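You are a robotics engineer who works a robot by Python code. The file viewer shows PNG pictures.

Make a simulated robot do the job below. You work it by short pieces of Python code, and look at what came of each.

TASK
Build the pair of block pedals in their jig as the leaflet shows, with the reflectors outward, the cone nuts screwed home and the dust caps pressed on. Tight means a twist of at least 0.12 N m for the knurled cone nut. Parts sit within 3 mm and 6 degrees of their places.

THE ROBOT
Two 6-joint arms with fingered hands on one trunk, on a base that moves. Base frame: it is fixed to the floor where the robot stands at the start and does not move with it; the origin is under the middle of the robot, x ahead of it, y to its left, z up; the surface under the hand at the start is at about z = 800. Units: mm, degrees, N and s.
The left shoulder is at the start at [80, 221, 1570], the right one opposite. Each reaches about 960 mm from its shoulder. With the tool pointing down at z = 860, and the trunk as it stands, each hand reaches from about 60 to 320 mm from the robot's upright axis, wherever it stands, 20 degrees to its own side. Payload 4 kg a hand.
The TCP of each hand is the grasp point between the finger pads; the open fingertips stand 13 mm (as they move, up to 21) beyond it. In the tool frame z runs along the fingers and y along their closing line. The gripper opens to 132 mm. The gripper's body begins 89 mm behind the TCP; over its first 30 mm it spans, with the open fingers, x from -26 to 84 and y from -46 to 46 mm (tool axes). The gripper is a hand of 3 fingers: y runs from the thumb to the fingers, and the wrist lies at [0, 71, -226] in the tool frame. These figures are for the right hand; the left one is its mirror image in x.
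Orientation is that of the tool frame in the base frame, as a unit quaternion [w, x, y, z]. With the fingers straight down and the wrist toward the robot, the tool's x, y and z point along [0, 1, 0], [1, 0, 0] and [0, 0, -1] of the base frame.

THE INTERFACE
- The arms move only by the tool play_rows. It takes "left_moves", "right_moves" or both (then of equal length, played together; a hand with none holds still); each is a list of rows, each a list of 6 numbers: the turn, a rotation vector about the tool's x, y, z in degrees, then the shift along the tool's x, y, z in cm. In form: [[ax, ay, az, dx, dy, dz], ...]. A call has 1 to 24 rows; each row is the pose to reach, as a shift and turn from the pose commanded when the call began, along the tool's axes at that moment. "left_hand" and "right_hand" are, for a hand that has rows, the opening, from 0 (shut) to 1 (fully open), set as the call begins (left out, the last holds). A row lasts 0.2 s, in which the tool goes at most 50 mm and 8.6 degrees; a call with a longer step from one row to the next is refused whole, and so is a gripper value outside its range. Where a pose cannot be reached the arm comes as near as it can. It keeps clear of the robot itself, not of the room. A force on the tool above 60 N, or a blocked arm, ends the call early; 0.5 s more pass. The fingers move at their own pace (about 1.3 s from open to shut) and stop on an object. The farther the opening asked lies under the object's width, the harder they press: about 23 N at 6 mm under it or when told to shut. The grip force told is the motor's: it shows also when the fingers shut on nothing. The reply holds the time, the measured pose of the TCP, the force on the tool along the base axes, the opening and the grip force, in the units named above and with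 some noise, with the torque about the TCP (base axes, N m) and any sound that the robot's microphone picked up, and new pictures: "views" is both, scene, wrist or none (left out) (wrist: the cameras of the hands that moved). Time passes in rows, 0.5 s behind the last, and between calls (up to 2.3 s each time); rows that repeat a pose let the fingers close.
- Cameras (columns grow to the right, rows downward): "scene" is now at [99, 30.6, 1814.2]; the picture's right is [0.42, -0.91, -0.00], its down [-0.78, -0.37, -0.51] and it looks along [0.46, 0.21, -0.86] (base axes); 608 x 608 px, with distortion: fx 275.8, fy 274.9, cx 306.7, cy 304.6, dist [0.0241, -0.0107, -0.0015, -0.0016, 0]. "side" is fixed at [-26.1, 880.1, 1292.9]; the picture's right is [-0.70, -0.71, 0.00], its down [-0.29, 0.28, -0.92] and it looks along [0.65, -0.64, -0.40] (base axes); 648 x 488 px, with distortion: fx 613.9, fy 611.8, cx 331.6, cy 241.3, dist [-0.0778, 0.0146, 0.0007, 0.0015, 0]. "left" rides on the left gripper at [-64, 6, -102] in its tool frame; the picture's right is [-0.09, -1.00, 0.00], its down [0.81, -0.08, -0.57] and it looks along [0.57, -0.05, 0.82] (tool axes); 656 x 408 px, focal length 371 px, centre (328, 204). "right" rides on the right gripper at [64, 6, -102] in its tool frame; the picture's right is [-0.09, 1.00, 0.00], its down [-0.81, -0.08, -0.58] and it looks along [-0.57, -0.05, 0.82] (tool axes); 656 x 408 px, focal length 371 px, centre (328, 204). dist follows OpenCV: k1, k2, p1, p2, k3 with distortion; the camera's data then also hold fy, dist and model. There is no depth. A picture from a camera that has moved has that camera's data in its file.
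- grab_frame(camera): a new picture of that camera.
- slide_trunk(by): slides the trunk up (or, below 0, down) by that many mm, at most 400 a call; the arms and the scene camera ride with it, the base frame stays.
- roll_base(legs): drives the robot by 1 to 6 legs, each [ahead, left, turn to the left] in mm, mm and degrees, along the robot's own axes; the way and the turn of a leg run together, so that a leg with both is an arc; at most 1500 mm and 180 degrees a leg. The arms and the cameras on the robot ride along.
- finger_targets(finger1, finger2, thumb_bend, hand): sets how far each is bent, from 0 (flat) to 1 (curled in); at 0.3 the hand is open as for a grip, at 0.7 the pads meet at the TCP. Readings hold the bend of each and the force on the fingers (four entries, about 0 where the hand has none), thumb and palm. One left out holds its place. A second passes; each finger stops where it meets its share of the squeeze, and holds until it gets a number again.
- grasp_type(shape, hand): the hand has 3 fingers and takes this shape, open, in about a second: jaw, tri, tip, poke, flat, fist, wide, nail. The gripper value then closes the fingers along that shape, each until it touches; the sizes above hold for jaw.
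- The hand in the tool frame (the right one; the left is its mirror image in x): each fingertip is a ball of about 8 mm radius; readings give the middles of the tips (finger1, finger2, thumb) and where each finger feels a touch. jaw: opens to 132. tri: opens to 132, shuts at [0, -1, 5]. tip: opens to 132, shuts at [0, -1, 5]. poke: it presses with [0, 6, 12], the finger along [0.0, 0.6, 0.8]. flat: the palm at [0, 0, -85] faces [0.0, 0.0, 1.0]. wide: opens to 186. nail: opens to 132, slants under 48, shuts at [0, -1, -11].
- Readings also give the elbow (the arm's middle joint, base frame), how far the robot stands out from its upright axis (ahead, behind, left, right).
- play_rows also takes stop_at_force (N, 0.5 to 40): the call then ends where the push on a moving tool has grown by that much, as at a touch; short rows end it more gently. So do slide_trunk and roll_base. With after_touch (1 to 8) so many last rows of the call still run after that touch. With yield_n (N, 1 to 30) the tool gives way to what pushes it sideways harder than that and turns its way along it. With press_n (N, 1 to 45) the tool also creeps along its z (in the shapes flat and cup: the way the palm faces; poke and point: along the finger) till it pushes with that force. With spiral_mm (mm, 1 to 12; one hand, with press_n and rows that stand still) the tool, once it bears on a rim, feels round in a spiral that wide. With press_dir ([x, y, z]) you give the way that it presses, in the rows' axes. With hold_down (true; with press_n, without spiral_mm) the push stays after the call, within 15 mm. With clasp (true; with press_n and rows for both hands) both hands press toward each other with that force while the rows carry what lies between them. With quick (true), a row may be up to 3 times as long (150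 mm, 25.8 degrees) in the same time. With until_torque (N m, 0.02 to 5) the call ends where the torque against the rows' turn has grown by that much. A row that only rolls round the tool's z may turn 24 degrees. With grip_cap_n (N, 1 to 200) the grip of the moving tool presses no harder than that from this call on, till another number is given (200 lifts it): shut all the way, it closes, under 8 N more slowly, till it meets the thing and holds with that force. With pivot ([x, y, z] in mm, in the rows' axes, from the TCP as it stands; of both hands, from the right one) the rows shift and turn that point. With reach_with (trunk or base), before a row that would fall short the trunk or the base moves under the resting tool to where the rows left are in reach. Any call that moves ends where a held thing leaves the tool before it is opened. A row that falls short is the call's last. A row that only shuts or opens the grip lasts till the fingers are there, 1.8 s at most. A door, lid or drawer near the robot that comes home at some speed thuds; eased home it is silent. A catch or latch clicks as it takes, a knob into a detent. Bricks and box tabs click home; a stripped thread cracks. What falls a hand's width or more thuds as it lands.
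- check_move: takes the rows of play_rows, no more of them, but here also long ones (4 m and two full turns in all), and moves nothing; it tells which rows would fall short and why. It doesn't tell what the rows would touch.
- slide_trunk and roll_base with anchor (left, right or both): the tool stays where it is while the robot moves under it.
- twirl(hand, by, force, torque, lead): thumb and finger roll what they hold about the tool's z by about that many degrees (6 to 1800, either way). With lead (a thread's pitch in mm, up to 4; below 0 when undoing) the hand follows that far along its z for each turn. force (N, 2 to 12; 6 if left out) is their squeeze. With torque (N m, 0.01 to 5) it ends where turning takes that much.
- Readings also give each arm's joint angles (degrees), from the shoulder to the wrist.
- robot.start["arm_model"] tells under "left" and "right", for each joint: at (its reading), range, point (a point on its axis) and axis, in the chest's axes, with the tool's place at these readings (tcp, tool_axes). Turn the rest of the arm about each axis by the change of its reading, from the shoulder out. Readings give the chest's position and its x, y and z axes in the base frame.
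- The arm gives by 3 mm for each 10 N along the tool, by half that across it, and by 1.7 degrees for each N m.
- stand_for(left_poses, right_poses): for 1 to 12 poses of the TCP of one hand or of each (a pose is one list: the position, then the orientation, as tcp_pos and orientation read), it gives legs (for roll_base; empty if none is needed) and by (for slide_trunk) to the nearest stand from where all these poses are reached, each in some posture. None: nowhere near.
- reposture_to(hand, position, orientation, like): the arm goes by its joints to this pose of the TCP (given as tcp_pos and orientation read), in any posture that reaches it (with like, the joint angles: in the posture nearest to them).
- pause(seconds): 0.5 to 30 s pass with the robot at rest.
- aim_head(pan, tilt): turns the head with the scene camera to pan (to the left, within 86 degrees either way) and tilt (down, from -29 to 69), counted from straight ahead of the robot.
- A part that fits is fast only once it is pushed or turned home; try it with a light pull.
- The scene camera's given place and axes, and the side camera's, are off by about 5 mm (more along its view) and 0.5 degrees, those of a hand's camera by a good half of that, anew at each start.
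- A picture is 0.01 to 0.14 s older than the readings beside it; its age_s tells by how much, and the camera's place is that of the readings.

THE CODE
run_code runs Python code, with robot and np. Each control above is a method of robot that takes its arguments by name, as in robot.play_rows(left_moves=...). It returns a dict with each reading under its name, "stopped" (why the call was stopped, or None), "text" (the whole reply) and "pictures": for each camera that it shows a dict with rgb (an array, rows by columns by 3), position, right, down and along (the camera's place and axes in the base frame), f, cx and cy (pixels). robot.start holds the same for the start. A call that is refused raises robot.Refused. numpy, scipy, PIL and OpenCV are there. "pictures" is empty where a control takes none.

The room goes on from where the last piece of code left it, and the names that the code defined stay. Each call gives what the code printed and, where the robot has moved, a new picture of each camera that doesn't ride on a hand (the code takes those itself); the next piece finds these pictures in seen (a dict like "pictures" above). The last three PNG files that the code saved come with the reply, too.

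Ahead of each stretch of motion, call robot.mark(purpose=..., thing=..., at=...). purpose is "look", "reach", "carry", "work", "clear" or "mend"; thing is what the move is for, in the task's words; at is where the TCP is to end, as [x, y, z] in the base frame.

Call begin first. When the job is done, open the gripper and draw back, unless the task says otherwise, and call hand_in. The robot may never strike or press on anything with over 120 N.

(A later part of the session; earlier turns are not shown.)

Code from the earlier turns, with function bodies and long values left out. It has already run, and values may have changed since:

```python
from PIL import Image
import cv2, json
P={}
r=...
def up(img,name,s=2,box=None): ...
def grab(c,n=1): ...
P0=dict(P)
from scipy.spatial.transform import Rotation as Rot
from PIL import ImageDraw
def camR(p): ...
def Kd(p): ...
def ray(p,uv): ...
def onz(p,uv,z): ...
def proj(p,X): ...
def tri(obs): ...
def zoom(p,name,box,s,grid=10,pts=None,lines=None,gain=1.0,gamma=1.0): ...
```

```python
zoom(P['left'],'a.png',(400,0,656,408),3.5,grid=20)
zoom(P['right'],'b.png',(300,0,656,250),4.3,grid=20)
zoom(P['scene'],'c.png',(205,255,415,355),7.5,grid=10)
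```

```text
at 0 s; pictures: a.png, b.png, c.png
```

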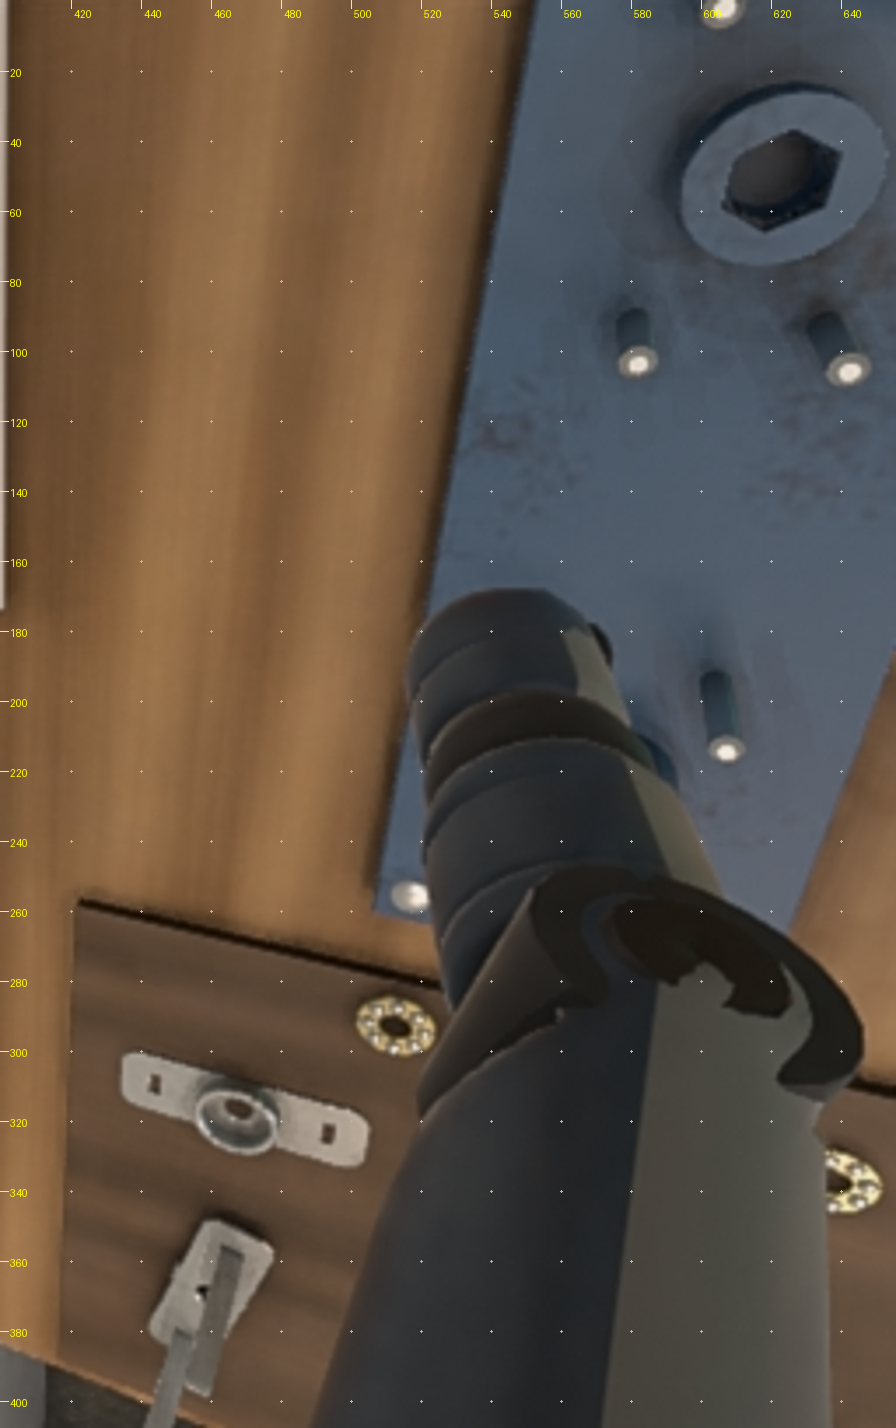

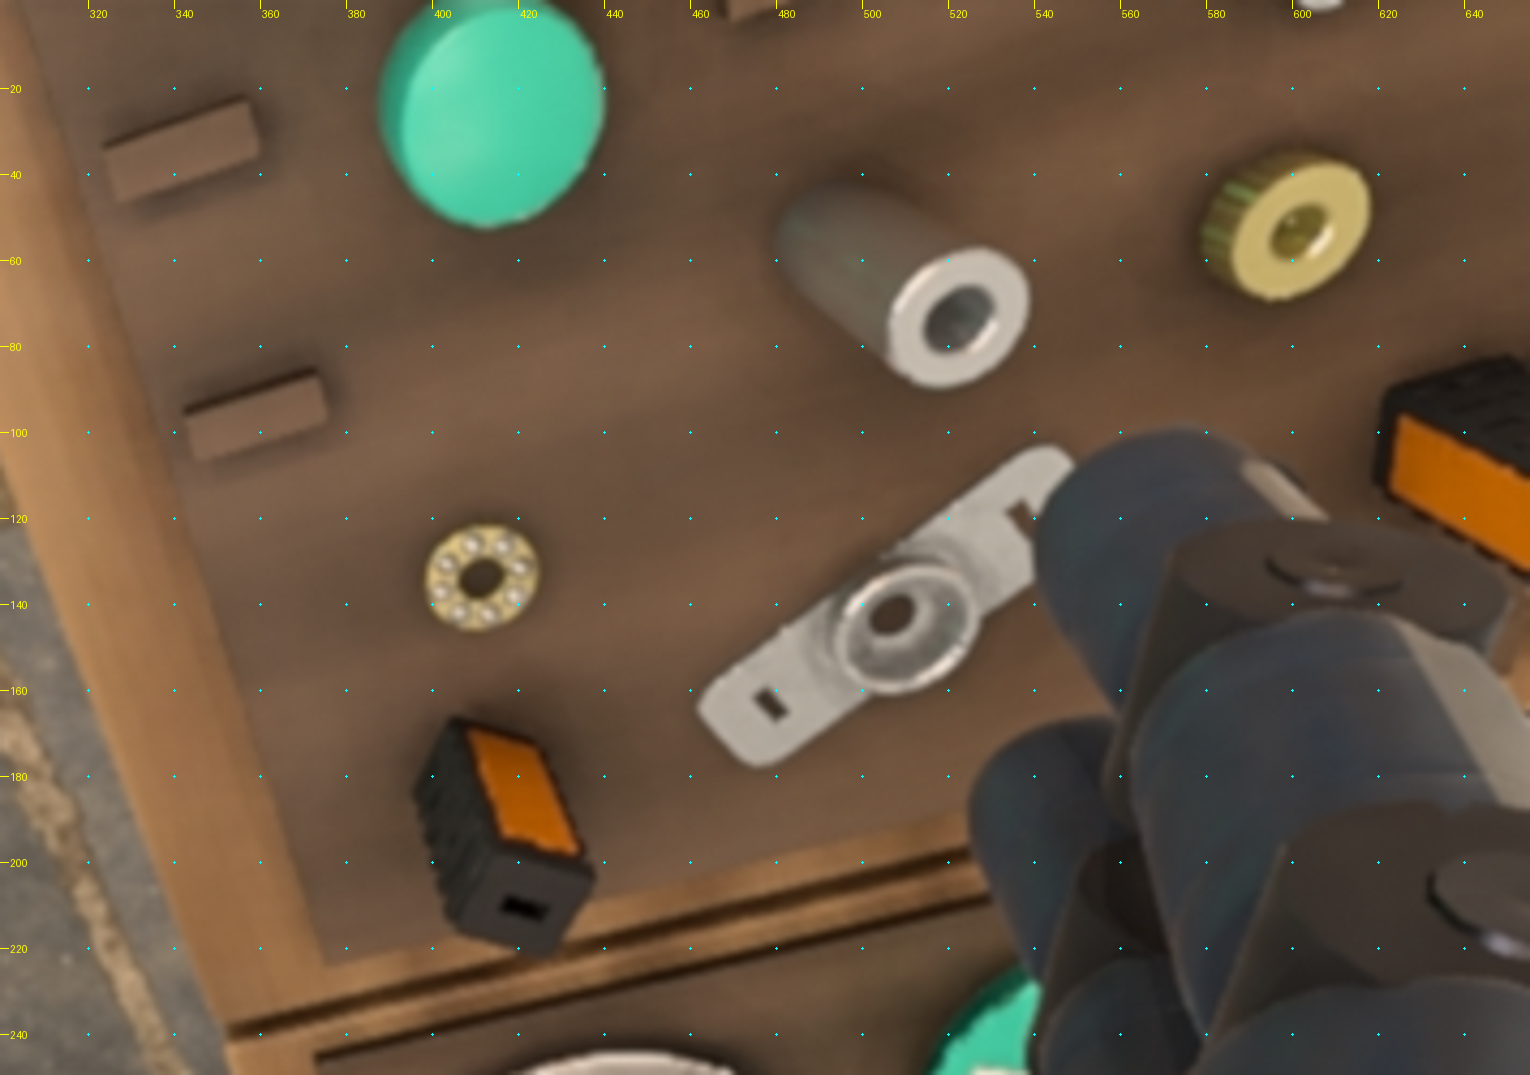

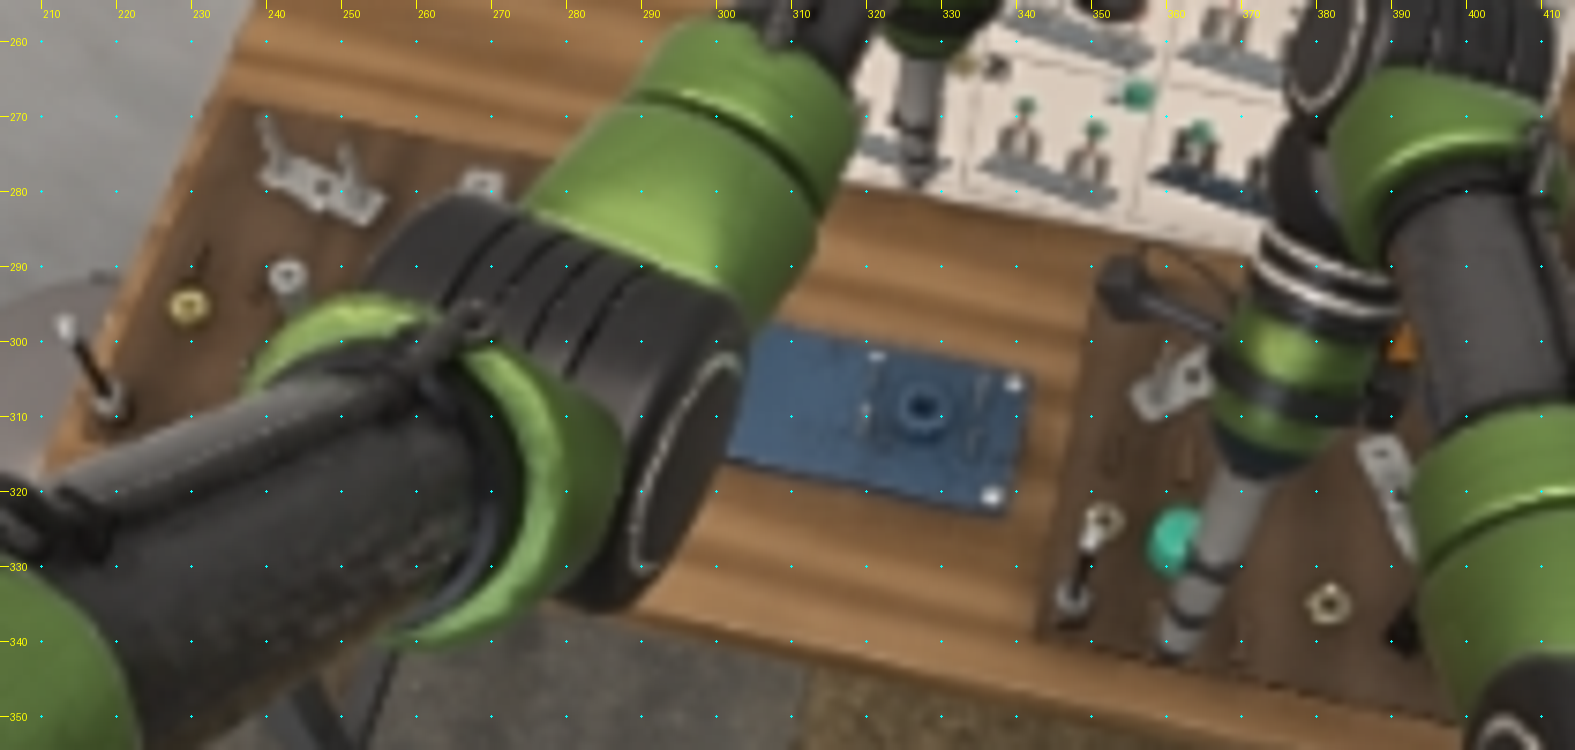

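```python
S,L,Rr,Sc=P0['side'],P0['left'],P0['right'],P0['scene']
obs0=dict(
 pinR_lf=[(S,(333,263)),(L,(581.8,103))],
 pinR_ln=[(S,(349,267.5)),(L,(642.2,105.2))],
 pinL_rn=[(S,(322.3,286.4)),(L,(607.2,213.8))],
 sockR=[(S,(350.3,266.3)),(L,(623.3,51)),(Sc,(327.6,308.5))],
 ringL1=[(S,(248.7,330)),(L,(512.6,292.6))],
 ringL2=[(S,(299.2,357)),(L,(638.5,337.3))],
 oplL=[(S,(204.6,334.5)),(L,(467.5,319.5))],
 slotL1=[(S,(191.5,332.3)),(L,(443.7,309.3))],
 slotL2=[(S,(218.5,343.7)),(L,(493.2,323.3))],
 ringR1=[(S,(437,238.8)),(Rr,(411.6,133.8)),(Sc,(381.6,334.9))],
 barR=[(S,(398,217)),(Rr,(522.4,73.4))],
 nutR=[(S,(372.6,225)),(Rr,(601.8,53.1))],
 capR=[(S,(412,243.5)),(Rr,(416.5,25.5))],
 oplR=[(S,(411.2,224)),(Rr,(510.3,145.6))],
 blkR1=[(S,(451.5,211.3)),(Rr,(421.5,210.7))],
 spR=[(S,(426.3,219.5)),(Sc,(350.3,324.6))],
 spL=[(S,(208.8,373.8)),(Sc,(213,297.6))],
 nutL=[(S,(184.3,405)),(Sc,(229.6,295))],
 barL=[(S,(210.7,352.3)),(Sc,(242.8,291))],
 iplL=[(S,(156.3,365.3)),(Sc,(247.5,279.5))],
 ringR2=[(S,(398.4,258.5)),(Sc,(351.8,323.8))],
)
for k,o in obs0.items():
    print(k,*tri(o))
AM=robot.start['arm_model']
def fk(side,q):
    m=AM[side]; R=np.eye(3); t=np.zeros(3); pts=[]
    for i in range(7):
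        a=np.array(m['axis'][i]); p=np.array(m['point'][i]); pts.append(R@p+t)
        if np.linalg.norm(a)<.5: continue
        Ri=Rot.from_rotvec(a/np.linalg.norm(a)*np.radians(q[i]-m['at'][i])).as_matrix()
        t=R@(p-Ri@p)+t; R=R@Ri
    return R@np.array(m['tcp'])+t, R@np.array(m['tool_axes']).T, np.array(pts)
print(fk('left',AM['left']['at']))
```

```text
pinR_lf [644.48 224.61 840.98] [array([-1.5, -0.1]), array([ 4.4, -2. ])]
pinR_ln [613.59 217.97 840.8 ] [array([-1.7,  0. ]), array([ 5.8, -2.3])]
pinL_rn [597.21 294.7  840.07] [array([-1.6, -0.2]), array([ 4.3, -1.2])]
sockR [636.9  191.29 828.17] [array([-1.9, -1.2]), array([ 2.5, -5. ]), array([-0.6,  0.7])]
ringL1 [619.36 424.11 806.45] [array([-1.3, -0.5]), array([ 2. , -0.7])]
ringL2 [513.91 417.31 806.49] [array([-1.3, -0.2]), array([ 2.5, -0.4])]
oplL [647.   481.82 810.9 ] [array([-0.5, -0.3]), array([ 0.7, -0.3])]
slotL1 [673.45 487.98 805.45] [array([-0.5, -0.3]), array([ 0.7, -0.3])]
slotL2 [621.36 476.43 804.92] [array([-0.9, -0.4]), array([ 1.3, -0.5])]
ringR1 [628.2  -46.61 808.59] [array([-2. , -0.1]), array([-1.2,  4.3]), array([-0.4,  0.5])]
barR [681.99  11.99 856.96] [array([-1.9, -0.5]), array([-6.3,  3.5])]
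nutR [750.15   8.89 820.18] [array([-1.8, -0.9]), array([-7.2,  2.9])]
capR [623.25  39.12 826.71] [array([-1.9, -0.2]), array([-4.6,  3.9])]
oplR [704.55 -60.   814.75] [array([-1.8, -0.2]), array([-4.5,  2.6])]
blkR1 [627.56 -89.64 854.78] [array([-1.7,  0.4]), array([-3.1,  3.2])]
spR [568.13  74.55 902.68] [array([-2. , -1.2]), array([0. , 1.1])]
spL [454.27 597.67 901.78] [array([-2.2, -1.6]), array([0.1, 0.7])]
nutL [527.31 593.93 816.34] [array([-2.8, -2. ]), array([0.1, 1. ])]
barL [551.44 534.79 853.33] [array([-2.4, -1.7]), array([0.1, 0.9])]
iplL [633.88 571.6  809.07] [array([-2.2, -1.6]), array([0.1, 0.8])]
ringR2 [623.88  75.37 808.66] [array([-1.4, -0.9]), array([0. , 0.8])]
(array([ 721. ,  220.1, -525.3]), array([[-0.  ,  0.87,  0.48],
       [ 1.  , -0.  ,  0.  ],
       [ 0.  ,  0.48, -0.87]]), array([[  74.1,  219.7,  104.2],
       [  74.4,  219.7,    0.6],
       [ 141.9,  219.8,  -89.4],
       [ 329.8,  219.9, -276.6],
       [ 441.4,  219.9, -307.8],
       [ 673.5,  219.9, -293.7],
       [ 660.1,  220. , -362.4]]))
at 0 s; pictures: none, as the robot has not moved
```

```python
def Rdown(psi):
    a=np.radians(psi); y=np.array([np.cos(a),np.sin(a),0]); z=np.array([0,0,-1.]); return np.c_[np.cross(y,z),y,z]
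IDX=[0,1,3,4,5,6]
def ik(side,p,R,q0,it=40):
    m=AM[side]; q=np.array(q0,float); lo=np.array(m['range'])[:,0]; hi=np.array(m['range'])[:,1]
    for k in range(it):
        Rc=np.eye(3); t=np.zeros(3); ax=[];pt=[]
        for i in IDX:
            a=np.array(m['axis'][i]); a=a/np.linalg.norm(a); pp=np.array(m['point'][i]); ax.append(Rc@a); pt.append(Rc@pp+t)
            Ri=cv2.Rodrigues(a*np.radians(q[i]-m['at'][i]))[0]
            t=Rc@(pp-Ri@pp)+t; Rc=Rc@Ri
        pc=Rc@np.array(m['tcp'])+t; Rt=Rc@np.array(m['tool_axes']).T
        e=np.r_[(p-pc)/300,cv2.Rodrigues(R@Rt.T)[0].ravel()]
        if np.linalg.norm(e)<5e-4: return q,True
        ax=np.array(ax);pt=np.array(pt)
        J=np.r_[np.cross(ax,pc-pt).T/300,ax.T]
        dq=np.linalg.solve(J.T@J+1e-4*np.eye(6),J.T@e); n=np.abs(dq).max()
        if n>.4: dq*=.4/n
        q[IDX]+=np.degrees(dq); q=np.clip(q,lo,hi)
    return q,False
TH=12.1; U=np.array([np.cos(np.radians(TH)),np.sin(np.radians(TH)),0]); V=np.array([-U[1],U[0],0]); J0=np.array([620.,252,0])
def uv(X): d=np.array(X)-J0; return np.array([d@U,d@V,X[2]])
for k,o in obs0.items(): print(k,uv(tri(o)[0]))
def yawrange(side,p,psi0):
    q=np.array([0,30,0,60,0,-50,0.]) 
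    best=None
    for q0 in ([0,20,0,60,0,-60,0],[0,20,0,60,30,-60,90],[0,20,0,60,30,-60,-90],[0,20,0,60,-30,-60,90],[0,20,0,60,-30,-60,-90]):
        q,ok=ik(side,p,Rdown(psi0),q0)
        if ok and q[5]<0: best=q;break
    if best is None: return None
    out=[]
    for sg in(-1,1):
        q=best.copy(); a=psi0
        while abs(a-psi0)<300:
            q2,ok=ik(side,p,Rdown(a+sg*10),q)
            if not ok: break
            q=q2;a+=sg*10
        out.append(a)
    return out
for D in (480,540,600):
  for H in (1570,1500,1430,1360,1280):
    print(D,H,[yawrange('right',np.array([D+u,v,z-H]),-90) for u,v,z in[(0,-63,850),(0,-63,950),(130,-270,815),(-80,-180,890),(-60,-340,830),(100,-360,830)]])
```

```text
pinR_lf [ 18.2  -31.92 840.98]
pinR_ln [-13.4  -31.94 840.8 ]
pinL_rn [-13.33  46.53 840.07]
sockR [  3.8  -62.9  828.17]
ringL1 [ 35.45 168.42 806.45]
ringL2 [-69.08 183.87 806.49]
oplL [ 74.58 219.06 810.9 ]
slotL1 [101.73 219.53 805.45]
slotL2 [ 48.37 219.16 804.92]
ringR1 [ -54.57 -293.7   808.59]
barR [  10.3  -247.67  856.96]
nutR [  76.3  -264.99  820.18]
capR [ -41.45 -208.84  826.71]
oplR [  17.27 -322.79  814.75]
blkR1 [ -64.22 -335.64  854.78]
spR [ -87.91 -162.64  902.68]
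spL [-89.58 372.73 901.78]
nutL [-18.96 353.76 816.34]
barL [ -7.76 290.88 853.33]
iplL [ 80.57 309.59 809.07]
ringR2 [ -33.23 -173.52  808.66]
480 1570 [[-150, 190], [-150, -40], None, [-160, -40], [-190, 150], None]
480 1500 [[-150, -20], [-150, -60], [-180, -90], [-160, -60], [-190, -70], [-190, -80]]
480 1430 [[-150, -50], [-150, -70], [-170, -20], [-160, -80], [-190, -90], [-180, -50]]
480 1360 [[-150, -70], [-140, -90], [-170, -70], [-160, -90], None, [-180, -90]]
480 1280 [[-150, -80], None, [-170, -90], None, None, None]
540 1570 [[-150, -50], [-150, -20], None, [-160, -30], [-190, 150], None]
540 1500 [[-150, 190], [-150, -50], None, [-160, -60], [-190, -50], None]
540 1430 [[-150, -40], [-150, -70], None, [-160, -80], [-190, -80], [-180, -80]]
540 1360 [[-150, -60], [-150, -80], [-170, -60], [-160, -90], None, [-180, -60]]
540 1280 [[-150, -80], None, [-170, -70], None, None, [-180, -90]]
600 1570 [None, [-150, -30], None, [-170, 180], [-190, -90], None]
600 1500 [[-150, -50], [-150, -40], None, [-160, -60], [-180, 160], None]
600 1430 [[-150, 190], [-150, -60], None, [-160, -70], [-180, -70], None]
600 1360 [[-150, -50], [-150, -80], None, [-160, -90], [-180, -90], None]
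600 1280 [[-150, -70], [-150, -90], [-170, -80], None, None, [-180, -70]]
at 0 s; pictures: none, as the robot has not moved
```

```python
def iks(side,p,R):
    # analytic-ish: many seeds, unlimited J7 reported
    sols=[]
    for j5 in (0,70,-70,150,-150):
      for j6 in(-70,70):
        for j7 in (0,120,-120):
            if (j6<0 and abs(j5)>100) or (j6>0 and abs(j5)<50): continue
            q,ok=ik(side,p,R,[0,20,0,60,j5,j6,j7],25)
            if ok and not any(np.abs(q-s).max()<3 for s in sols): sols.append(q)
    return sols
for D,H in((480,1450),(520,1400)):
  for nm,(u,v,z) in dict(jig=(0,-63,850),far=(110,-300,815),near=(-70,-300,815)).items():
    print(D,H,nm)
    for psi in range(-180,180,30):
        print('  ',psi,[np.round(s[IDX]).astype(int).tolist() for s in iks('right',np.array([D+u,v,z-H]),Rdown(psi))])
```

```text
480 1450 jig
   -180 [[-25, -2, 98, -18, -61, -151], [-25, -2, 98, 162, 61, 29]]
   -150 [[-20, -3, 99, 8, -57, 168]]
   -120 [[-15, 0, 96, 29, -69, 131], [-15, 0, 96, -151, 69, -49]]
   -90 [[-12, 5, 91, 39, -86, 103], [-12, 5, 91, -141, 86, -77]]
   -60 [[-12, 11, 83, 39, -104, 79], [-12, 11, 83, -141, 104, -101]]
   -30 []
   0 []
   30 []
   60 []
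   90 [[-30, 13, 80, -37, -111, -69], [-30, 13, 80, 143, 111, 111]]
   120 [[-31, 7, 87, -40, -94, -93], [-31, 7, 87, 140, 94, 87]]
   150 [[-29, 2, 94, -35, -76, -118], [-29, 2, 94, 145, 76, 62]]
480 1450 far
   -180 [[10, 11, 77, 8, -49, 167]]
   -150 [[14, 14, 73, 31, -60, 127], [14, 14, 73, -149, 60, -53]]
   -120 [[16, 20, 65, 40, -77, 97], [16, 20, 65, -140, 77, -83]]
   -90 [[16, 27, 53, 38, -93, 72], [16, 27, 53, -142, 93, -108]]
   -60 [[14, 35, 40, 28, -103, 45], [14, 35, 40, -152, 103, -135]]
   -30 [[11, 43, 25, 12, -106, 18]]
   0 [[8, 46, 20, -5, -105, -7]]
   30 [[4, 39, 33, -22, -106, -34], [4, 39, 33, 158, 106, 146]]
   60 [[2, 30, 48, -35, -98, -61], [2, 30, 48, 145, 98, 119]]
   90 [[1, 23, 60, -40, -84, -86], [1, 23, 60, 140, 84, 94]]
   120 [[2, 16, 70, -36, -67, -113], [2, 16, 70, 144, 67, 67]]
   150 [[5, 12, 76, -20, -52, -148], [5, 12, 76, 160, 52, 32]]
480 1450 near
   -180 [[17, -16, 106, 13, -52, 159]]
   -150 [[23, -13, 103, 33, -67, 121], [23, -13, 103, -147, 67, -59]]
   -120 [[25, -8, 98, 40, -87, 94], [25, -8, 98, -140, 87, -86]]
   -90 [[24, -2, 93, 37, -106, 72], [24, -2, 93, -143, 106, -108]]
   -60 []
   -30 []
   0 []
   30 []
   60 [[3, -2, 92, -37, -108, -69], [3, -2, 92, 143, 108, 111]]
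   90 [[1, -7, 98, -40, -90, -92], [1, -7, 98, 140, 90, 88]]
   120 [[3, -12, 103, -35, -70, -117], [3, -12, 103, 145, 70, 63]]
   150 [[9, -16, 106, -17, -53, -153], [9, -16, 106, 163, 53, 27]]
520 1400 jig
   -180 [[-23, 4, 100, -16, -67, -156]]
   -150 [[-18, 4, 100, 9, -65, 167]]
   -120 [[-13, 6, 97, 29, -76, 133], [-13, 6, 97, -151, 76, -47]]
   -90 [[-11, 11, 91, 39, -92, 106], [-11, 11, 91, -141, 92, -74]]
   -60 [[-11, 17, 83, 40, -110, 82], [-11, 17, 83, -140, 110, -98]]
   -30 []
   0 []
   30 []
   60 []
   90 [[-27, 19, 80, -39, -114, -75], [-27, 19, 80, 141, 115, 106]]
   120 [[-28, 13, 88, -40, -98, -99], [-28, 13, 88, 140, 98, 81]]
   150 [[-27, 8, 95, -33, -80, -124], [-27, 8, 95, 147, 80, 56]]
520 1400 far
   -180 [[9, 17, 77, 7, -55, 169]]
   -150 [[13, 20, 73, 29, -65, 131], [13, 20, 73, -151, 65, -49]]
   -120 [[15, 25, 64, 39, -80, 102], [15, 25, 64, -141, 80, -78]]
   -90 [[15, 33, 52, 39, -96, 75], [15, 33, 52, -141, 96, -105]]
   -60 [[13, 42, 36, 29, -106, 48], [13, 42, 36, -151, 106, -132]]
   -30 []
   0 []
   30 [[4, 47, 27, -22, -107, -34], [4, 47, 27, 158, 107, 146]]
   60 [[2, 37, 45, -35, -101, -63], [2, 37, 45, 145, 101, 117]]
   90 [[1, 29, 59, -40, -88, -89], [1, 29, 59, 140, 88, 91]]
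   120 [[2, 22, 69, -35, -72, -117], [2, 22, 69, 145, 72, 63]]
   150 [[5, 18, 76, -19, -58, -150], [5, 18, 76, 161, 58, 30]]
520 1400 near
   -180 [[14, -10, 109, 11, -60, 163]]
   -150 [[20, -7, 106, 31, -73, 128], [20, -7, 106, -149, 73, -52]]
   -120 [[22, -2, 101, 39, -92, 102], [22, -2, 101, -141, 92, -78]]
   -90 [[22, 3, 95, 39, -110, 79], [22, 3, 95, -141, 110, -101]]
   -60 []
   -30 []
   0 []
   30 []
   60 [[2, 4, 94, -39, -114, -74], [2, 4, 94, 141, 114, 106]]
   90 [[1, -1, 100, -40, -96, -97], [1, -1, 100, 140, 96, 83]]
   120 [[3, -6, 105, -34, -77, -122], [3, -6, 105, 146, 77, 58]]
   150 [[8, -10, 109, -16, -62, -155], [8, -10, 109, 164, 62, 25]]
at 0 s; pictures: none, as the robot has not moved
```

```python
ims=[zoom(S,None,(222,308,286,375),11,grid=5,gamma=0.55),zoom(S,None,(346,190,392,253),11,grid=5,gamma=0.55)]
def hcat(ims,name):
    W=sum(i.width for i in ims);Hh=max(i.height for i in ims); o=Image.new('RGB',(W,Hh)); x=0
    for i in ims: o.paste(i,(x,0)); x+=i.width
    o.save(name); return o
hcat(ims,'a.png')
hcat([zoom(S,None,(122,315,190,385),11,grid=5,gamma=0.7),zoom(Rr,None,(388,158,445,230),11,grid=5,gamma=0.6)],'b.png')
hcat([zoom(S,None,(197,418,235,456),16,grid=5,gamma=0.6),zoom(S,None,(410,250,438,278),20,grid=5,gamma=0.6),zoom(Rr,None,(610,72,656,140),8,grid=5,gamma=0.6)],'c.png')
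```

```text
at 0 s; pictures: a.png, b.png, c.png
```

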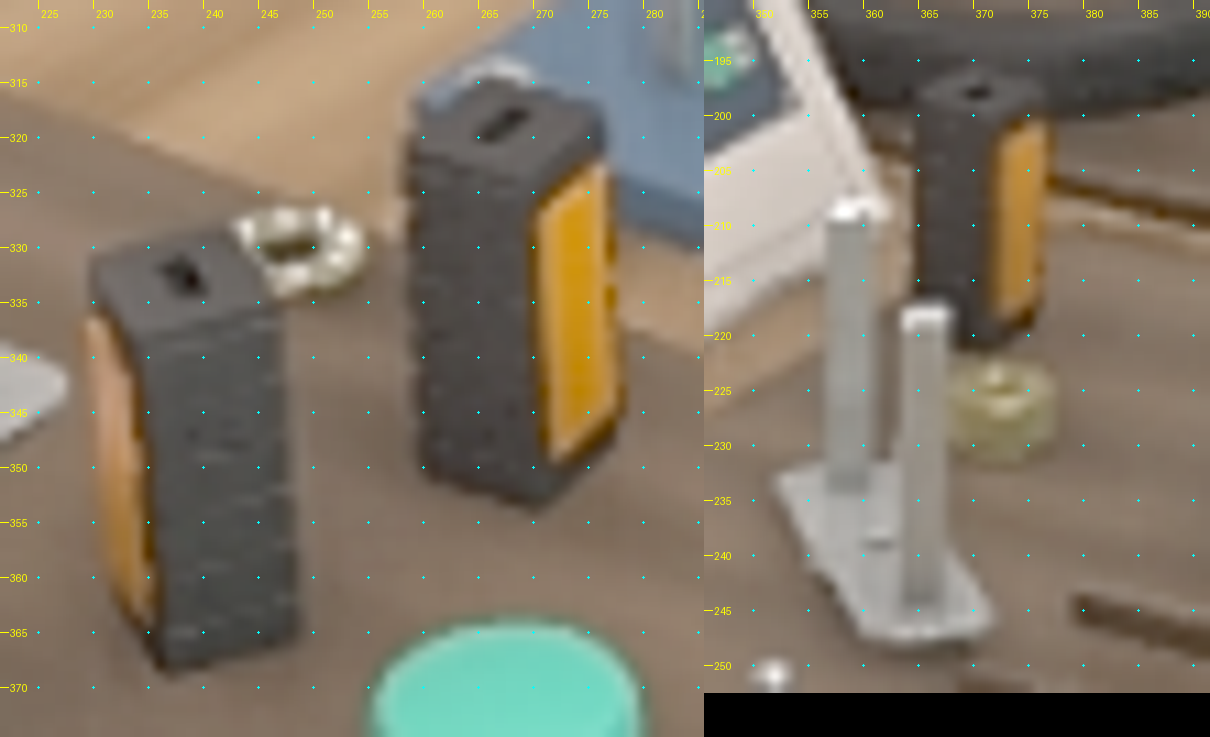

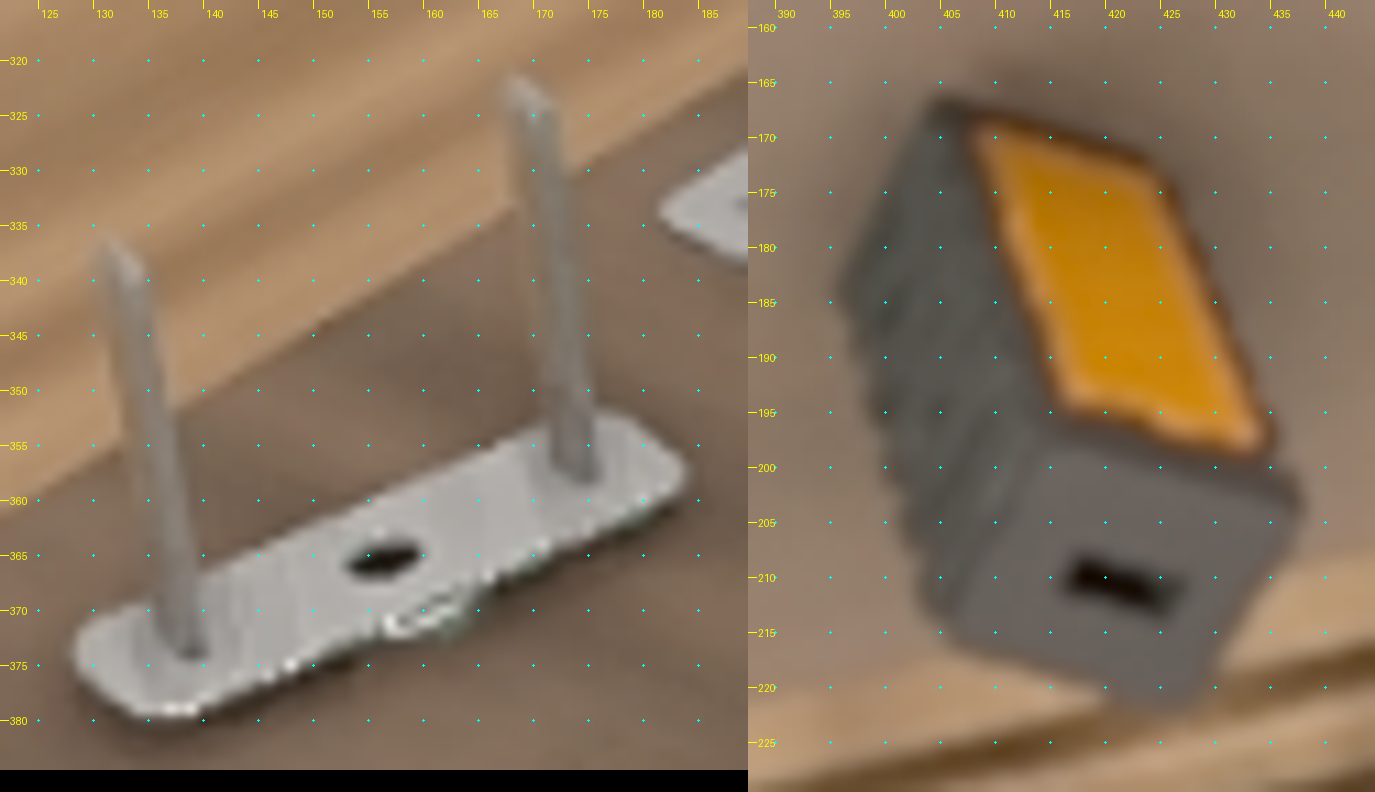

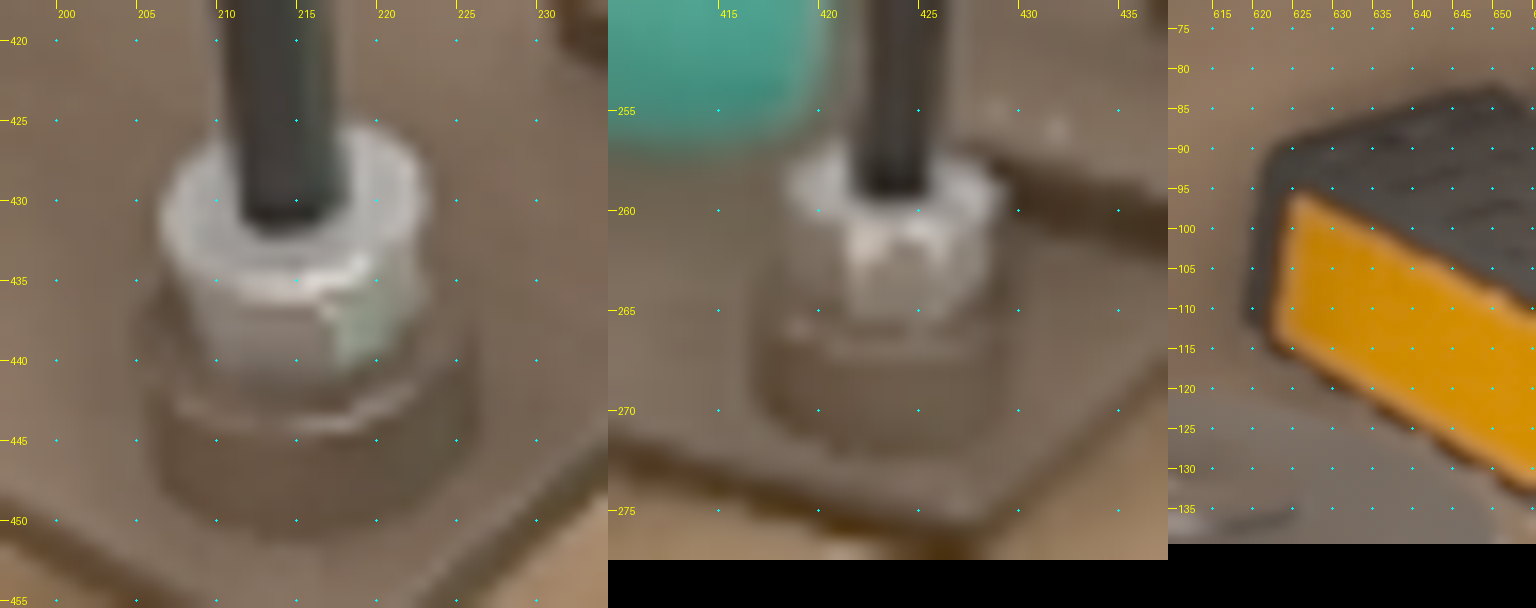

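```python
def az(a,b): d=np.array(b)-a; return np.degrees(np.arctan2(d[1],d[0])), np.hypot(d[0],d[1])
def f(p,q,z): return uv(onz(p,q,z))
zt=850
def show(n,p,pts,z):
    X=[f(p,q,z) for q in pts]; print(n,np.round(np.mean(X,0),1),[tuple(np.round(az(X[i],X[(i+1)%len(X)]),1)) for i in range(len(X))])
show('blkLA',S,[(229.7,331.3),(234.3,337.3),(246.8,334.8),(241.5,328.8)],zt)
show('blkLB',S,[(269.5,323.5),(277,317.3),(266,315),(258.7,321)],zt)
show('blkR1',Rr,[(414,196.7),(438.3,202.3),(427.5,222.3),(403.5,215.8)],zt)
show('blkR2 refl bottom',Rr,[(625.3,95.7),(622.5,114.7)],808)
show('blkR2 side',Rr,[(622,89.5),(650,82)],804)
show('blkR2 top',S,[(370.3,198)],zt)
show('iplL',S,[(138.3,373.8),(173.8,357.8)],809)
show('iplR',S,[(358.6,233.8),(365.3,244.5)],809)
show('oplL',L,[(443.7,309.3),(493.2,323.3)],806)
show('oplR',Rr,[(478.8,163.3),(536.5,119.8)],806)
show('hex',L,[(626.5,36.5),(640.3,43.5),(635.5,58),(618,65.8),(605.8,58.5),(609.5,44.3)],825)
for n,q,z in (('iplL prong',(132.5,337.5),0),): pass
def height(p,base,q):
    v=ray(p,q); o=np.array(p['position']); t=((base[:2]-o[:2])@v[:2])/(v[:2]@v[:2]); return (o+v*t)[2]
b=onz(S,(138.3,373.8),809); print('prong top',height(S,b,(132.5,337.5)))
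b=onz(S,(215,430.3),818); print('sp',[height(S,b,q) for q in [(208.8,373.8),(209.5,385),(215.3,438),(215.6,440.5),(216,446.5)]])
b=onz(S,(241.8,366),804); print('blk',height(S,b,(238,333)))
b=onz(S,(213,383),804); print('barrel',height(S,b,(210.7,352.3)))
b=onz(S,(268,383.5),804); print('cap',height(S,b,(267.7,371)))
```

```text
blkLA [ -7.8 234.2 850. ] [(np.float64(152.9), np.float64(17.1)), (np.float64(-124.9), np.float64(17.1)), (np.float64(-25.3), np.float64(17.6)), (np.float64(56.7), np.float64(16.4))]
blkLB [-18.3 183.8 850. ] [(np.float64(-84.8), np.float64(18.9)), (np.float64(12.2), np.float64(17.2)), (np.float64(95.9), np.float64(18.5)), (np.float64(-169.3), np.float64(16.9))]
blkR1 [ -61.4 -335.7  850. ] [(np.float64(-32.5), np.float64(20.4)), (np.float64(-122.7), np.float64(20.5)), (np.float64(144.4), np.float64(21.3)), (np.float64(54.6), np.float64(19.4))]
blkR2 refl bottom [ 108.3 -316.5  808. ] [(np.float64(-90.0), np.float64(15.9)), (np.float64(90.0), np.float64(15.9))]
blkR2 side [ 117.7 -304.9  804. ] [(np.float64(-0.5), np.float64(19.5)), (np.float64(179.5), np.float64(19.5))]
blkR2 top [ 116.  -329.5  850. ] [(np.float64(0.0), np.float64(0.0))]
iplL [ 74.7 310.9 809. ] [(np.float64(-102.3), np.float64(54.1)), (np.float64(77.7), np.float64(54.1))]
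iplR [  65.  -211.1  809. ] [(np.float64(135.1), np.float64(54.3)), (np.float64(-44.9), np.float64(54.3))]
oplL [ 75.9 219.5 806. ] [(np.float64(-179.4), np.float64(52.9)), (np.float64(0.6), np.float64(52.9))]
oplR [  21.2 -323.   806. ] [(np.float64(29.4), np.float64(54.1)), (np.float64(-150.6), np.float64(54.1))]
hex [  4.3 -59.4 825. ] [(np.float64(151.6), np.float64(8.9)), (np.float64(88.3), np.float64(8.4)), (np.float64(30.6), np.float64(9.0)), (np.float64(-31.2), np.float64(8.7)), (np.float64(-90.1), np.float64(8.5)), (np.float64(-150.9), np.float64(8.7))]
prong top 865.7401820015289
sp [np.float64(896.4249462747998), np.float64(881.6062921674966), np.float64(806.7795103281755), np.float64(803.0562405373113), np.float64(794.1197784997303)]
blk 856.9273887806798
barrel 851.7308850530219
cap 823.72208516662
at 0 s; pictures: none, as the robot has not moved
```

```python
import time, itertools
PL=[(2,63,840,180),(2,63,980,180),(2,63,980,150),(2,63,930,120),(-90,373,885,170),(-90,373,950,170),(35,168,812,150),(-69,184,812,150),(75,311,812,168),(75,311,950,168),(76,219.5,812,90),(76,219.5,880,90),(-8,234,845,149),(-18,184,845,99),(-18,184,930,99),(-19,354,812,170)]
PR=[(2,-63,840,180),(2,-63,980,180),(2,-63,980,150),(-88,-163,885,160),(-88,-163,950,160),(-55,-294,812,160),(-33,-174,812,160),(65,-211,812,45),(65,-211,870,45),(21,-323,812,119),(76,-265,812,160),(-61,-336,845,146),(-61,-336,940,146),(117,-317,845,90),(117,-317,930,90)]
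def margins(u0,v0,hd,H,verbose=False):
    Rz=Rot.from_euler('z',-hd,degrees=True).as_matrix(); worst=99
    for side,Ps in(('left',PL),('right',PR)):
        rg=np.array(AM[side]['range'])
        sg=1 if side=='left' else -1
        for (u,v,z,psi) in Ps:
            p=Rz@np.array([u-u0,v-v0,z-H])
            a=np.degrees(np.arctan2(p[1]-sg*221,p[0]-74)); phi=psi-hd-a
            q,ok=ik(side,p,Rdown(psi-hd),[sg*a,15,0,70,sg*35*np.sin(np.radians(phi)),-70,sg*min(phi,165)],30)
            mg=np.minimum(q-rg[:,0],rg[:,1]-q); mg[3]=(q[3]-15)
            m=mg[IDX].min() if ok else -1
            if verbose: print(side,(u,v,z,psi),ok,np.round(q[IDX]))
            worst=min(worst,m)
            if worst<0 and not verbose: return worst
    return worst
t=time.time(); res=[]
for u0,v0,hd,H in itertools.product((-480,-520,-560,-600),(-220,-260,-300),(-5,5,15),(1400,1440,1480,1520)):
    res.append((margins(u0,v0,hd,H),u0,v0,hd,H))
res.sort(reverse=True); print(time.time()-t); print(np.array(res[:15])); margins(*res[0][1:],verbose=True)
```

```text
5.47683572769165
[[  -1 -480 -220   15 1520]
 [  -1 -480 -220   15 1480]
 [  -1 -480 -220   15 1440]
 [  -1 -480 -220   15 1400]
 [  -1 -480 -220    5 1520]
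 [  -1 -480 -220    5 1480]
 [  -1 -480 -220    5 1440]
 [  -1 -480 -220    5 1400]
 [  -1 -480 -220   -5 1520]
 [  -1 -480 -220   -5 1480]
 [  -1 -480 -220   -5 1440]
 [  -1 -480 -220   -5 1400]
 [  -1 -480 -260   15 1520]
 [  -1 -480 -260   15 1480]
 [  -1 -480 -260   15 1440]]
left (2, 63, 840, 180) True [ -8.   4.  78.   7. -43. 169.]
left (2, 63, 980, 180) False [ -8.   3. 102.   5. -66. 172.]
left (2, 63, 980, 150) True [ -3.   6. 100.  26. -75. 138.]
left (2, 63, 930, 120) True [ -0.  10.  86.  39. -85. 106.]
left (-90, 373, 885, 170) True [ 36.  17.  69.  37. -69. 111.]
left (-90, 373, 950, 170) True [ 36.  16.  81.  35. -78. 118.]
left (35, 168, 812, 150) True [  9.  20.  51.  41. -53. 107.]
left (-69, 184, 812, 150) True [ 17.   5.  73.  40. -62. 104.]
left (75, 311, 812, 168) False [ 19.  37.  25.  39. -40. 111.]
left (75, 311, 950, 168) True [ 19.  31.  59.  31. -63. 126.]
left (76, 219.5, 812, 90) False [ 12.  39.  25.  32. -86.  54.]
left (76, 219.5, 880, 90) False [ 12.  41.  30.  34. -92.  58.]
left (-8, 234, 845, 149) True [ 18.  17.  62.  40. -65. 103.]
left (-18, 184, 845, 99) True [ 14.  22.  55.  37. -92.  66.]
left (-18, 184, 930, 99) True [  14.   18.   74.   39. -105.   76.]
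left (-19, 354, 812, 170) True [ 28.  30.  34.  44. -48. 101.]
right (2, -63, 840, 180) True [ -36.   13.   67.  -36.  -58. -115.]
right (2, -63, 980, 180) True [ -36.   11.   93.  -31.  -78. -129.]
right (2, -63, 980, 150) True [ -38.   16.   86.  -40.  -95. -103.]
right (-88, -163, 885, 160) True [ -40.   -7.   97.  -39.  -81. -102.]
right (-88, -163, 950, 160) True [ -40.   -7.  108.  -38.  -89. -109.]
right (-55, -294, 812, 160) True [ -17.  -14.   92.  -37.  -57. -112.]
right (-33, -174, 812, 160) True [ -32.   -0.   78.  -40.  -66. -100.]
right (65, -211, 812, 45) True [-14.  36.  24. -11. -99. -14.]
right (65, -211, 870, 45) False [ -14.   27.   51.  -12. -115.  -18.]
right (21, -323, 812, 119) True [-10.   1.  77. -41. -78. -86.]
right (76, -265, 812, 160) True [ -11.    6.   71.  -35.  -53. -118.]
right (-61, -336, 845, 146) True [ -12.  -17.  100.  -38.  -66. -108.]
right (-61, -336, 940, 146) True [ -12.  -19.  117.  -35.  -79. -118.]
right (117, -317, 845, 90) True [ -5.  21.  55. -37. -92. -66.]
right (117, -317, 930, 90) True [  -5.   18.   75.  -39. -105.  -76.]
at 0 s; pictures: none, as the robot has not moved
```

```python
PL=[(2,63,840,180),(2,63,970,180),(2,63,970,150),(-90,373,885,170),(-90,373,950,170),(35,168,812,150),(-69,184,812,150),(75,311,815,168),(75,311,950,168),(76,219.5,812,90),(76,219.5,850,90),(-8,234,845,149),(-18,184,845,99),(-18,184,880,99),(-19,354,812,170)]
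PR=[(2,-63,840,180),(2,-63,970,180),(-88,-163,885,180),(-88,-163,950,180),(-55,-294,812,160),(-33,-174,812,160),(21,-323,812,119),(76,-265,812,160),(-61,-336,845,146),(-61,-336,940,146),(117,-317,845,90),(117,-317,880,90)]
def margins(u0,v0,hd,H,verbose=False,extra=[]):
    Rz=Rot.from_euler('z',-hd,degrees=True).as_matrix(); worst=99
    for side,Ps in(('left',PL),('right',PR+extra)):
        rg=np.array(AM[side]['range'])
        sg=1 if side=='left' else -1
        for (u,v,z,psi) in Ps:
            p=Rz@np.array([u-u0,v-v0,z-H])
            a=np.degrees(np.arctan2(p[1]-sg*221,p[0]-74)); phi=psi-hd-a
            q,ok=ik(side,p,Rdown(psi-hd),[sg*a,15,0,70,sg*35*np.sin(np.radians(phi)),-70,sg*min(phi,165)],30)
            mg=np.minimum(q-rg[:,0],rg[:,1]-q); mg[3]=(q[3]-25)/2
            m=mg[IDX].min() if ok else -1
            if verbose: print(side,(u,v,z,psi),ok,np.round(q[IDX]))
            worst=min(worst,m)
            if worst<0 and not verbose: return worst
    return worst
t=time.time(); res=[]
for u0,v0,hd,H in itertools.product((-450,-480,-510,-540),(-240,-270,-300,-330),(-10,0,10,20),(1380,1420,1460,1500)):
    res.append((margins(u0,v0,hd,H),u0,v0,hd,H))
res.sort(reverse=True); print(time.time()-t)
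for r_ in res[:25]: print(np.array(r_), margins(*r_[1:],extra=[(65,-211,815,45),(65,-211,835,45)]), margins(*r_[1:],extra=[(65,-211,815,55),(65,-211,835,55)]))
```

```text
10.32934832572937
[   2.62 -480.   -240.      0.   1460.  ] -1 -1
[   1.35 -450.   -240.     10.   1460.  ] -1 -1
[   1.19 -480.   -240.     10.   1420.  ] -1 -1
[   0.3 -450.  -240.     0.  1460. ] 0.23456685499175478 0.30110220961772427
[   0.07 -510.   -240.      0.   1420.  ] -1 -1
[  -0.02 -450.   -270.    -10.   1500.  ] -0.02478029262808157 -0.02478029262808157
[  -0.16 -480.   -270.     10.   1460.  ] -0.15985141217276144 -0.15985141217276144
[  -0.66 -450.   -240.      0.   1500.  ] -0.655632673588709 -0.655632673588709
[  -1 -450 -240   20 1500] -1 -1
[  -1 -450 -240   20 1460] -1 -1
[  -1 -450 -240   20 1380] -1 -1
[  -1 -450 -240   10 1500] -1 -1
[  -1 -450 -240   10 1420] -1 -1
[  -1 -450 -240   10 1380] -1 -1
[  -1 -450 -240    0 1420] -1 -1
[  -1 -450 -240    0 1380] -1 -1
[  -1 -450 -240  -10 1460] -1 -1
[  -1 -450 -240  -10 1420] -1 -1
[  -1 -450 -240  -10 1380] -1 -1
[  -1 -450 -270   20 1500] -1 -1
[  -1 -450 -270   20 1460] -1 -1
[  -1 -450 -270   20 1420] -1 -1
[  -1 -450 -270   20 1380] -1 -1
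[  -1 -450 -270   10 1500] -1 -1
[  -1 -450 -270   10 1460] -1 -1
at 0 s; pictures: none, as the robot has not moved
```

```python
margins(-480,-240,0,1460,True,extra=[(65,-211,815,45),(65,-211,815,60),(65,-211,815,-135)])
print()
margins(-490,-260,0,1440,True,extra=[(65,-211,815,45),(65,-211,815,60)])
```

```text
left (2, 63, 840, 180) True [ 14.  -5.  99.  11. -55. 163.]
left (2, 63, 970, 180) True [ 14.  -3. 118.   9. -76. 167.]
left (2, 63, 970, 150) True [ 19.   0. 115.  29. -87. 137.]
left (-90, 373, 885, 170) True [ 59.  14.  83.  37. -82. 111.]
left (-90, 373, 950, 170) True [ 59.  15.  92.  37. -91. 117.]
left (35, 168, 812, 150) True [ 31.  10.  76.  37. -69. 111.]
left (-69, 184, 812, 150) True [ 41.  -2.  91.  39. -77. 104.]
left (75, 311, 815, 168) True [ 40.  28.  50.  37. -57. 113.]
left (75, 311, 950, 168) True [ 40.  25.  77.  31. -77. 128.]
left (76, 219.5, 812, 90) True [ 33.  39.  30.  33. -93.  52.]
left (76, 219.5, 850, 90) True [  33.   34.   46.   33. -102.   58.]
left (-8, 234, 845, 149) True [ 41.  10.  82.  38. -80. 105.]
left (-18, 184, 845, 99) True [  36.   13.   77.   37. -108.   69.]
left (-18, 184, 880, 99) True [  36.   13.   84.   38. -112.   73.]
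left (-19, 354, 812, 170) True [ 51.  20.  62.  38. -65. 108.]
right (2, -63, 840, 180) True [ -50.   23.   62.  -34.  -62. -120.]
right (2, -63, 970, 180) True [ -50.   23.   84.  -30.  -80. -132.]
right (-88, -163, 885, 180) True [ -51.    1.   99.  -31.  -75. -128.]
right (-88, -163, 950, 180) True [ -51.    2.  109.  -30.  -84. -134.]
right (-55, -294, 812, 160) True [ -34.   -6.   94.  -34.  -67. -118.]
right (-33, -174, 812, 160) True [ -46.    9.   77.  -38.  -72. -107.]
right (21, -323, 812, 119) True [-27.  10.  76. -40. -86. -89.]
right (76, -265, 812, 160) True [ -28.   15.   70.  -33.  -60. -121.]
right (-61, -336, 845, 146) True [ -30.   -8.  102.  -36.  -77. -113.]
right (-61, -336, 940, 146) True [ -30.   -7.  117.  -35.  -90. -122.]
right (117, -317, 845, 90) True [-22.  32.  48. -37. -97. -67.]
right (117, -317, 880, 90) True [ -22.   31.   57.  -37. -102.  -71.]
right (65, -211, 815, 45) False [-30.  54.   2.  -9. -95. -12.]
right (65, -211, 815, 60) False [ -32.   47.   17.  -18. -100.  -25.]
right (65, -211, 815, -135) True [-26.  14.  71.  17. -48. 154.]

left (2, 63, 840, 180) True [ 17.  -3. 100.  12. -58. 161.]
left (2, 63, 970, 180) True [ 17.   1. 118.  11. -80. 165.]
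left (2, 63, 970, 150) True [ 21.   4. 114.  30. -90. 136.]
left (-90, 373, 885, 170) True [ 59.  18.  81.  37. -84. 112.]
left (-90, 373, 950, 170) True [ 59.  19.  90.  37. -92. 118.]
left (35, 168, 812, 150) True [ 32.  12.  76.  37. -72. 111.]
left (-69, 184, 812, 150) True [ 42.   1.  91.  38. -80. 105.]
left (75, 311, 815, 168) True [ 41.  31.  48.  37. -59. 113.]
left (75, 311, 950, 168) True [ 41.  29.  74.  31. -79. 128.]
left (76, 219.5, 812, 90) True [ 34.  44.  25.  32. -93.  51.]
left (76, 219.5, 850, 90) True [  34.   38.   43.   33. -103.   57.]
left (-8, 234, 845, 149) True [ 42.  13.  81.  38. -82. 106.]
left (-18, 184, 845, 99) True [  37.   16.   77.   37. -110.   69.]
left (-18, 184, 880, 99) True [  37.   16.   82.   38. -115.   73.]
left (-19, 354, 812, 170) True [ 51.  24.  60.  38. -67. 109.]
right (2, -63, 840, 180) True [ -50.   27.   59.  -34.  -63. -120.]
right (2, -63, 970, 180) True [ -50.   27.   81.  -30.  -81. -132.]
right (-88, -163, 885, 180) True [ -51.    4.   99.  -31.  -77. -129.]
right (-88, -163, 950, 180) True [ -51.    7.  107.  -30.  -87. -134.]
right (-55, -294, 812, 160) True [ -36.   -3.   95.  -34.  -70. -119.]
right (-33, -174, 812, 160) True [ -47.   12.   77.  -38.  -74. -108.]
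right (21, -323, 812, 119) True [-29.  12.  76. -40. -89. -89.]
right (76, -265, 812, 160) True [ -30.   17.   69.  -33.  -63. -121.]
right (-61, -336, 845, 146) True [ -32.   -5.  103.  -36.  -81. -113.]
right (-61, -336, 940, 146) True [ -32.   -3.  116.  -36.  -94. -123.]
right (117, -317, 845, 90) True [-24.  35.  46. -36. -98. -66.]
right (117, -317, 880, 90) True [ -24.   34.   55.  -37. -104.  -71.]
right (65, -211, 815, 45) False [-31.  55.   5.  -9. -99. -12.]
right (65, -211, 815, 60) False [ -33.   42.   31.  -17. -109.  -27.]
at 0 s; pictures: none, as the robot has not moved
```

```python
def mpose(side,u0,v0,hd,H,P_):
    Rz=Rot.from_euler('z',-hd,degrees=True).as_matrix(); rg=np.array(AM[side]['range']); sg=1 if side=='left' else -1
    u,v,z,psi=P_
    p=Rz@np.array([u-u0,v-v0,z-H])
    a=np.degrees(np.arctan2(p[1]-sg*221,p[0]-74)); phi=psi-hd-a
    q,ok=ik(side,p,Rdown(psi-hd),[sg*a,15,0,70,sg*35*np.sin(np.radians(phi)),-70,sg*min(phi,165)],30)
    mg=np.minimum(q-rg[:,0],rg[:,1]-q); mg[3]=(q[3]-25)/2
    return (mg[IDX].min() if ok else -1),q
PL=[(2,63,840,180),(2,63,950,180),(-90,373,885,170),(35,168,812,150),(75,311,815,168),(-8,234,845,149),(-18,184,845,99),(-18,184,860,99),(-19,354,812,170)]
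PR=[(2,-63,840,180),(2,-63,970,180),(-55,-294,812,160),(21,-323,812,119),(76,-265,812,160),(-61,-336,845,146),(117,-317,845,90),(117,-317,860,90)]
t=time.time(); res=[]
for u0,v0,hd in itertools.product((-420,-440,-460,-480),(-210,-225,-240,-255),(-10,-5,0,5,10)):
    best=max((min(min(mpose('left',u0,v0,hd,H,p)[0] for p in PL),min(mpose('right',u0,v0,hd,H,p)[0] for p in PR)),H) for H in (1460,1490,1520))
    if best[0]<2: continue
    a=max((min(mpose('right',u0,v0,hd,H,p)[0] for p in[(65,-211,814,45),(65,-211,824,45)]),H) for H in range(1400,1580,10))
    b=max((min(mpose('left',u0,v0,hd,H,p)[0] for p in[(76,219.5,812,90),(76,219.5,830,90)]),H) for H in range(1400,1580,10))
    res.append((min(best[0],a[0],b[0]),u0,v0,hd,*best,*a,*b))
res.sort(reverse=True); print(time.time()-t); print(np.array(res[:20]))
```

```text
65.17380094528198
[[   5.56 -420.   -240.     10.      5.95 1520.      5.56 1520.     10.97 1450.  ]
 [   5.22 -420.   -225.      5.      5.22 1520.      5.22 1510.     12.07 1470.  ]
 [   4.88 -420.   -255.     10.      7.63 1490.      4.88 1520.      9.88 1440.  ]
 [   4.77 -440.   -240.     10.      4.77 1490.      5.14 1510.     10.44 1430.  ]
 [   4.75 -440.   -255.     10.      6.34 1490.      4.75 1500.      9.28 1420.  ]
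 [   4.17 -440.   -240.      5.      6.26 1490.      4.17 1490.     10.48 1450.  ]
 [   4.17 -420.   -210.      0.      4.17 1520.      5.13 1500.     13.16 1490.  ]
 [   4.14 -420.   -255.      5.      6.46 1520.      4.14 1500.     10.54 1460.  ]
 [   4.09 -460.   -240.     10.      4.09 1490.      4.12 1490.      9.56 1410.  ]
 [   4.05 -420.   -240.      5.      8.21 1520.      4.05 1510.     10.7  1470.  ]
 [   4.   -440.   -225.      5.      4.37 1520.      4.   1500.     11.12 1450.  ]
 [   3.93 -420.   -210.     -5.      6.87 1520.      3.93 1480.     12.95 1500.  ]
 [   3.76 -420.   -225.      0.      7.43 1520.      3.76 1490.     11.59 1490.  ]
 [   3.61 -440.   -255.      5.      7.51 1490.      3.61 1480.     10.01 1440.  ]
 [   3.59 -420.   -225.     10.      3.59 1520.      6.83 1530.     11.07 1450.  ]
 [   3.31 -460.   -225.      5.      3.31 1520.      3.75 1480.     10.39 1430.  ]
 [   3.3  -440.   -210.      0.      3.3  1520.      3.47 1480.     12.08 1470.  ]
 [   3.22 -460.   -240.      5.      5.44 1490.      3.22 1470.      9.93 1430.  ]
 [   3.05 -420.   -240.      0.      9.07 1520.      3.05 1490.     11.57 1480.  ]
 [   3.03 -420.   -210.    -10.      6.82 1520.      3.03 1460.     12.85 1510.  ]]
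at 0 s; pictures: none, as the robot has not moved
```

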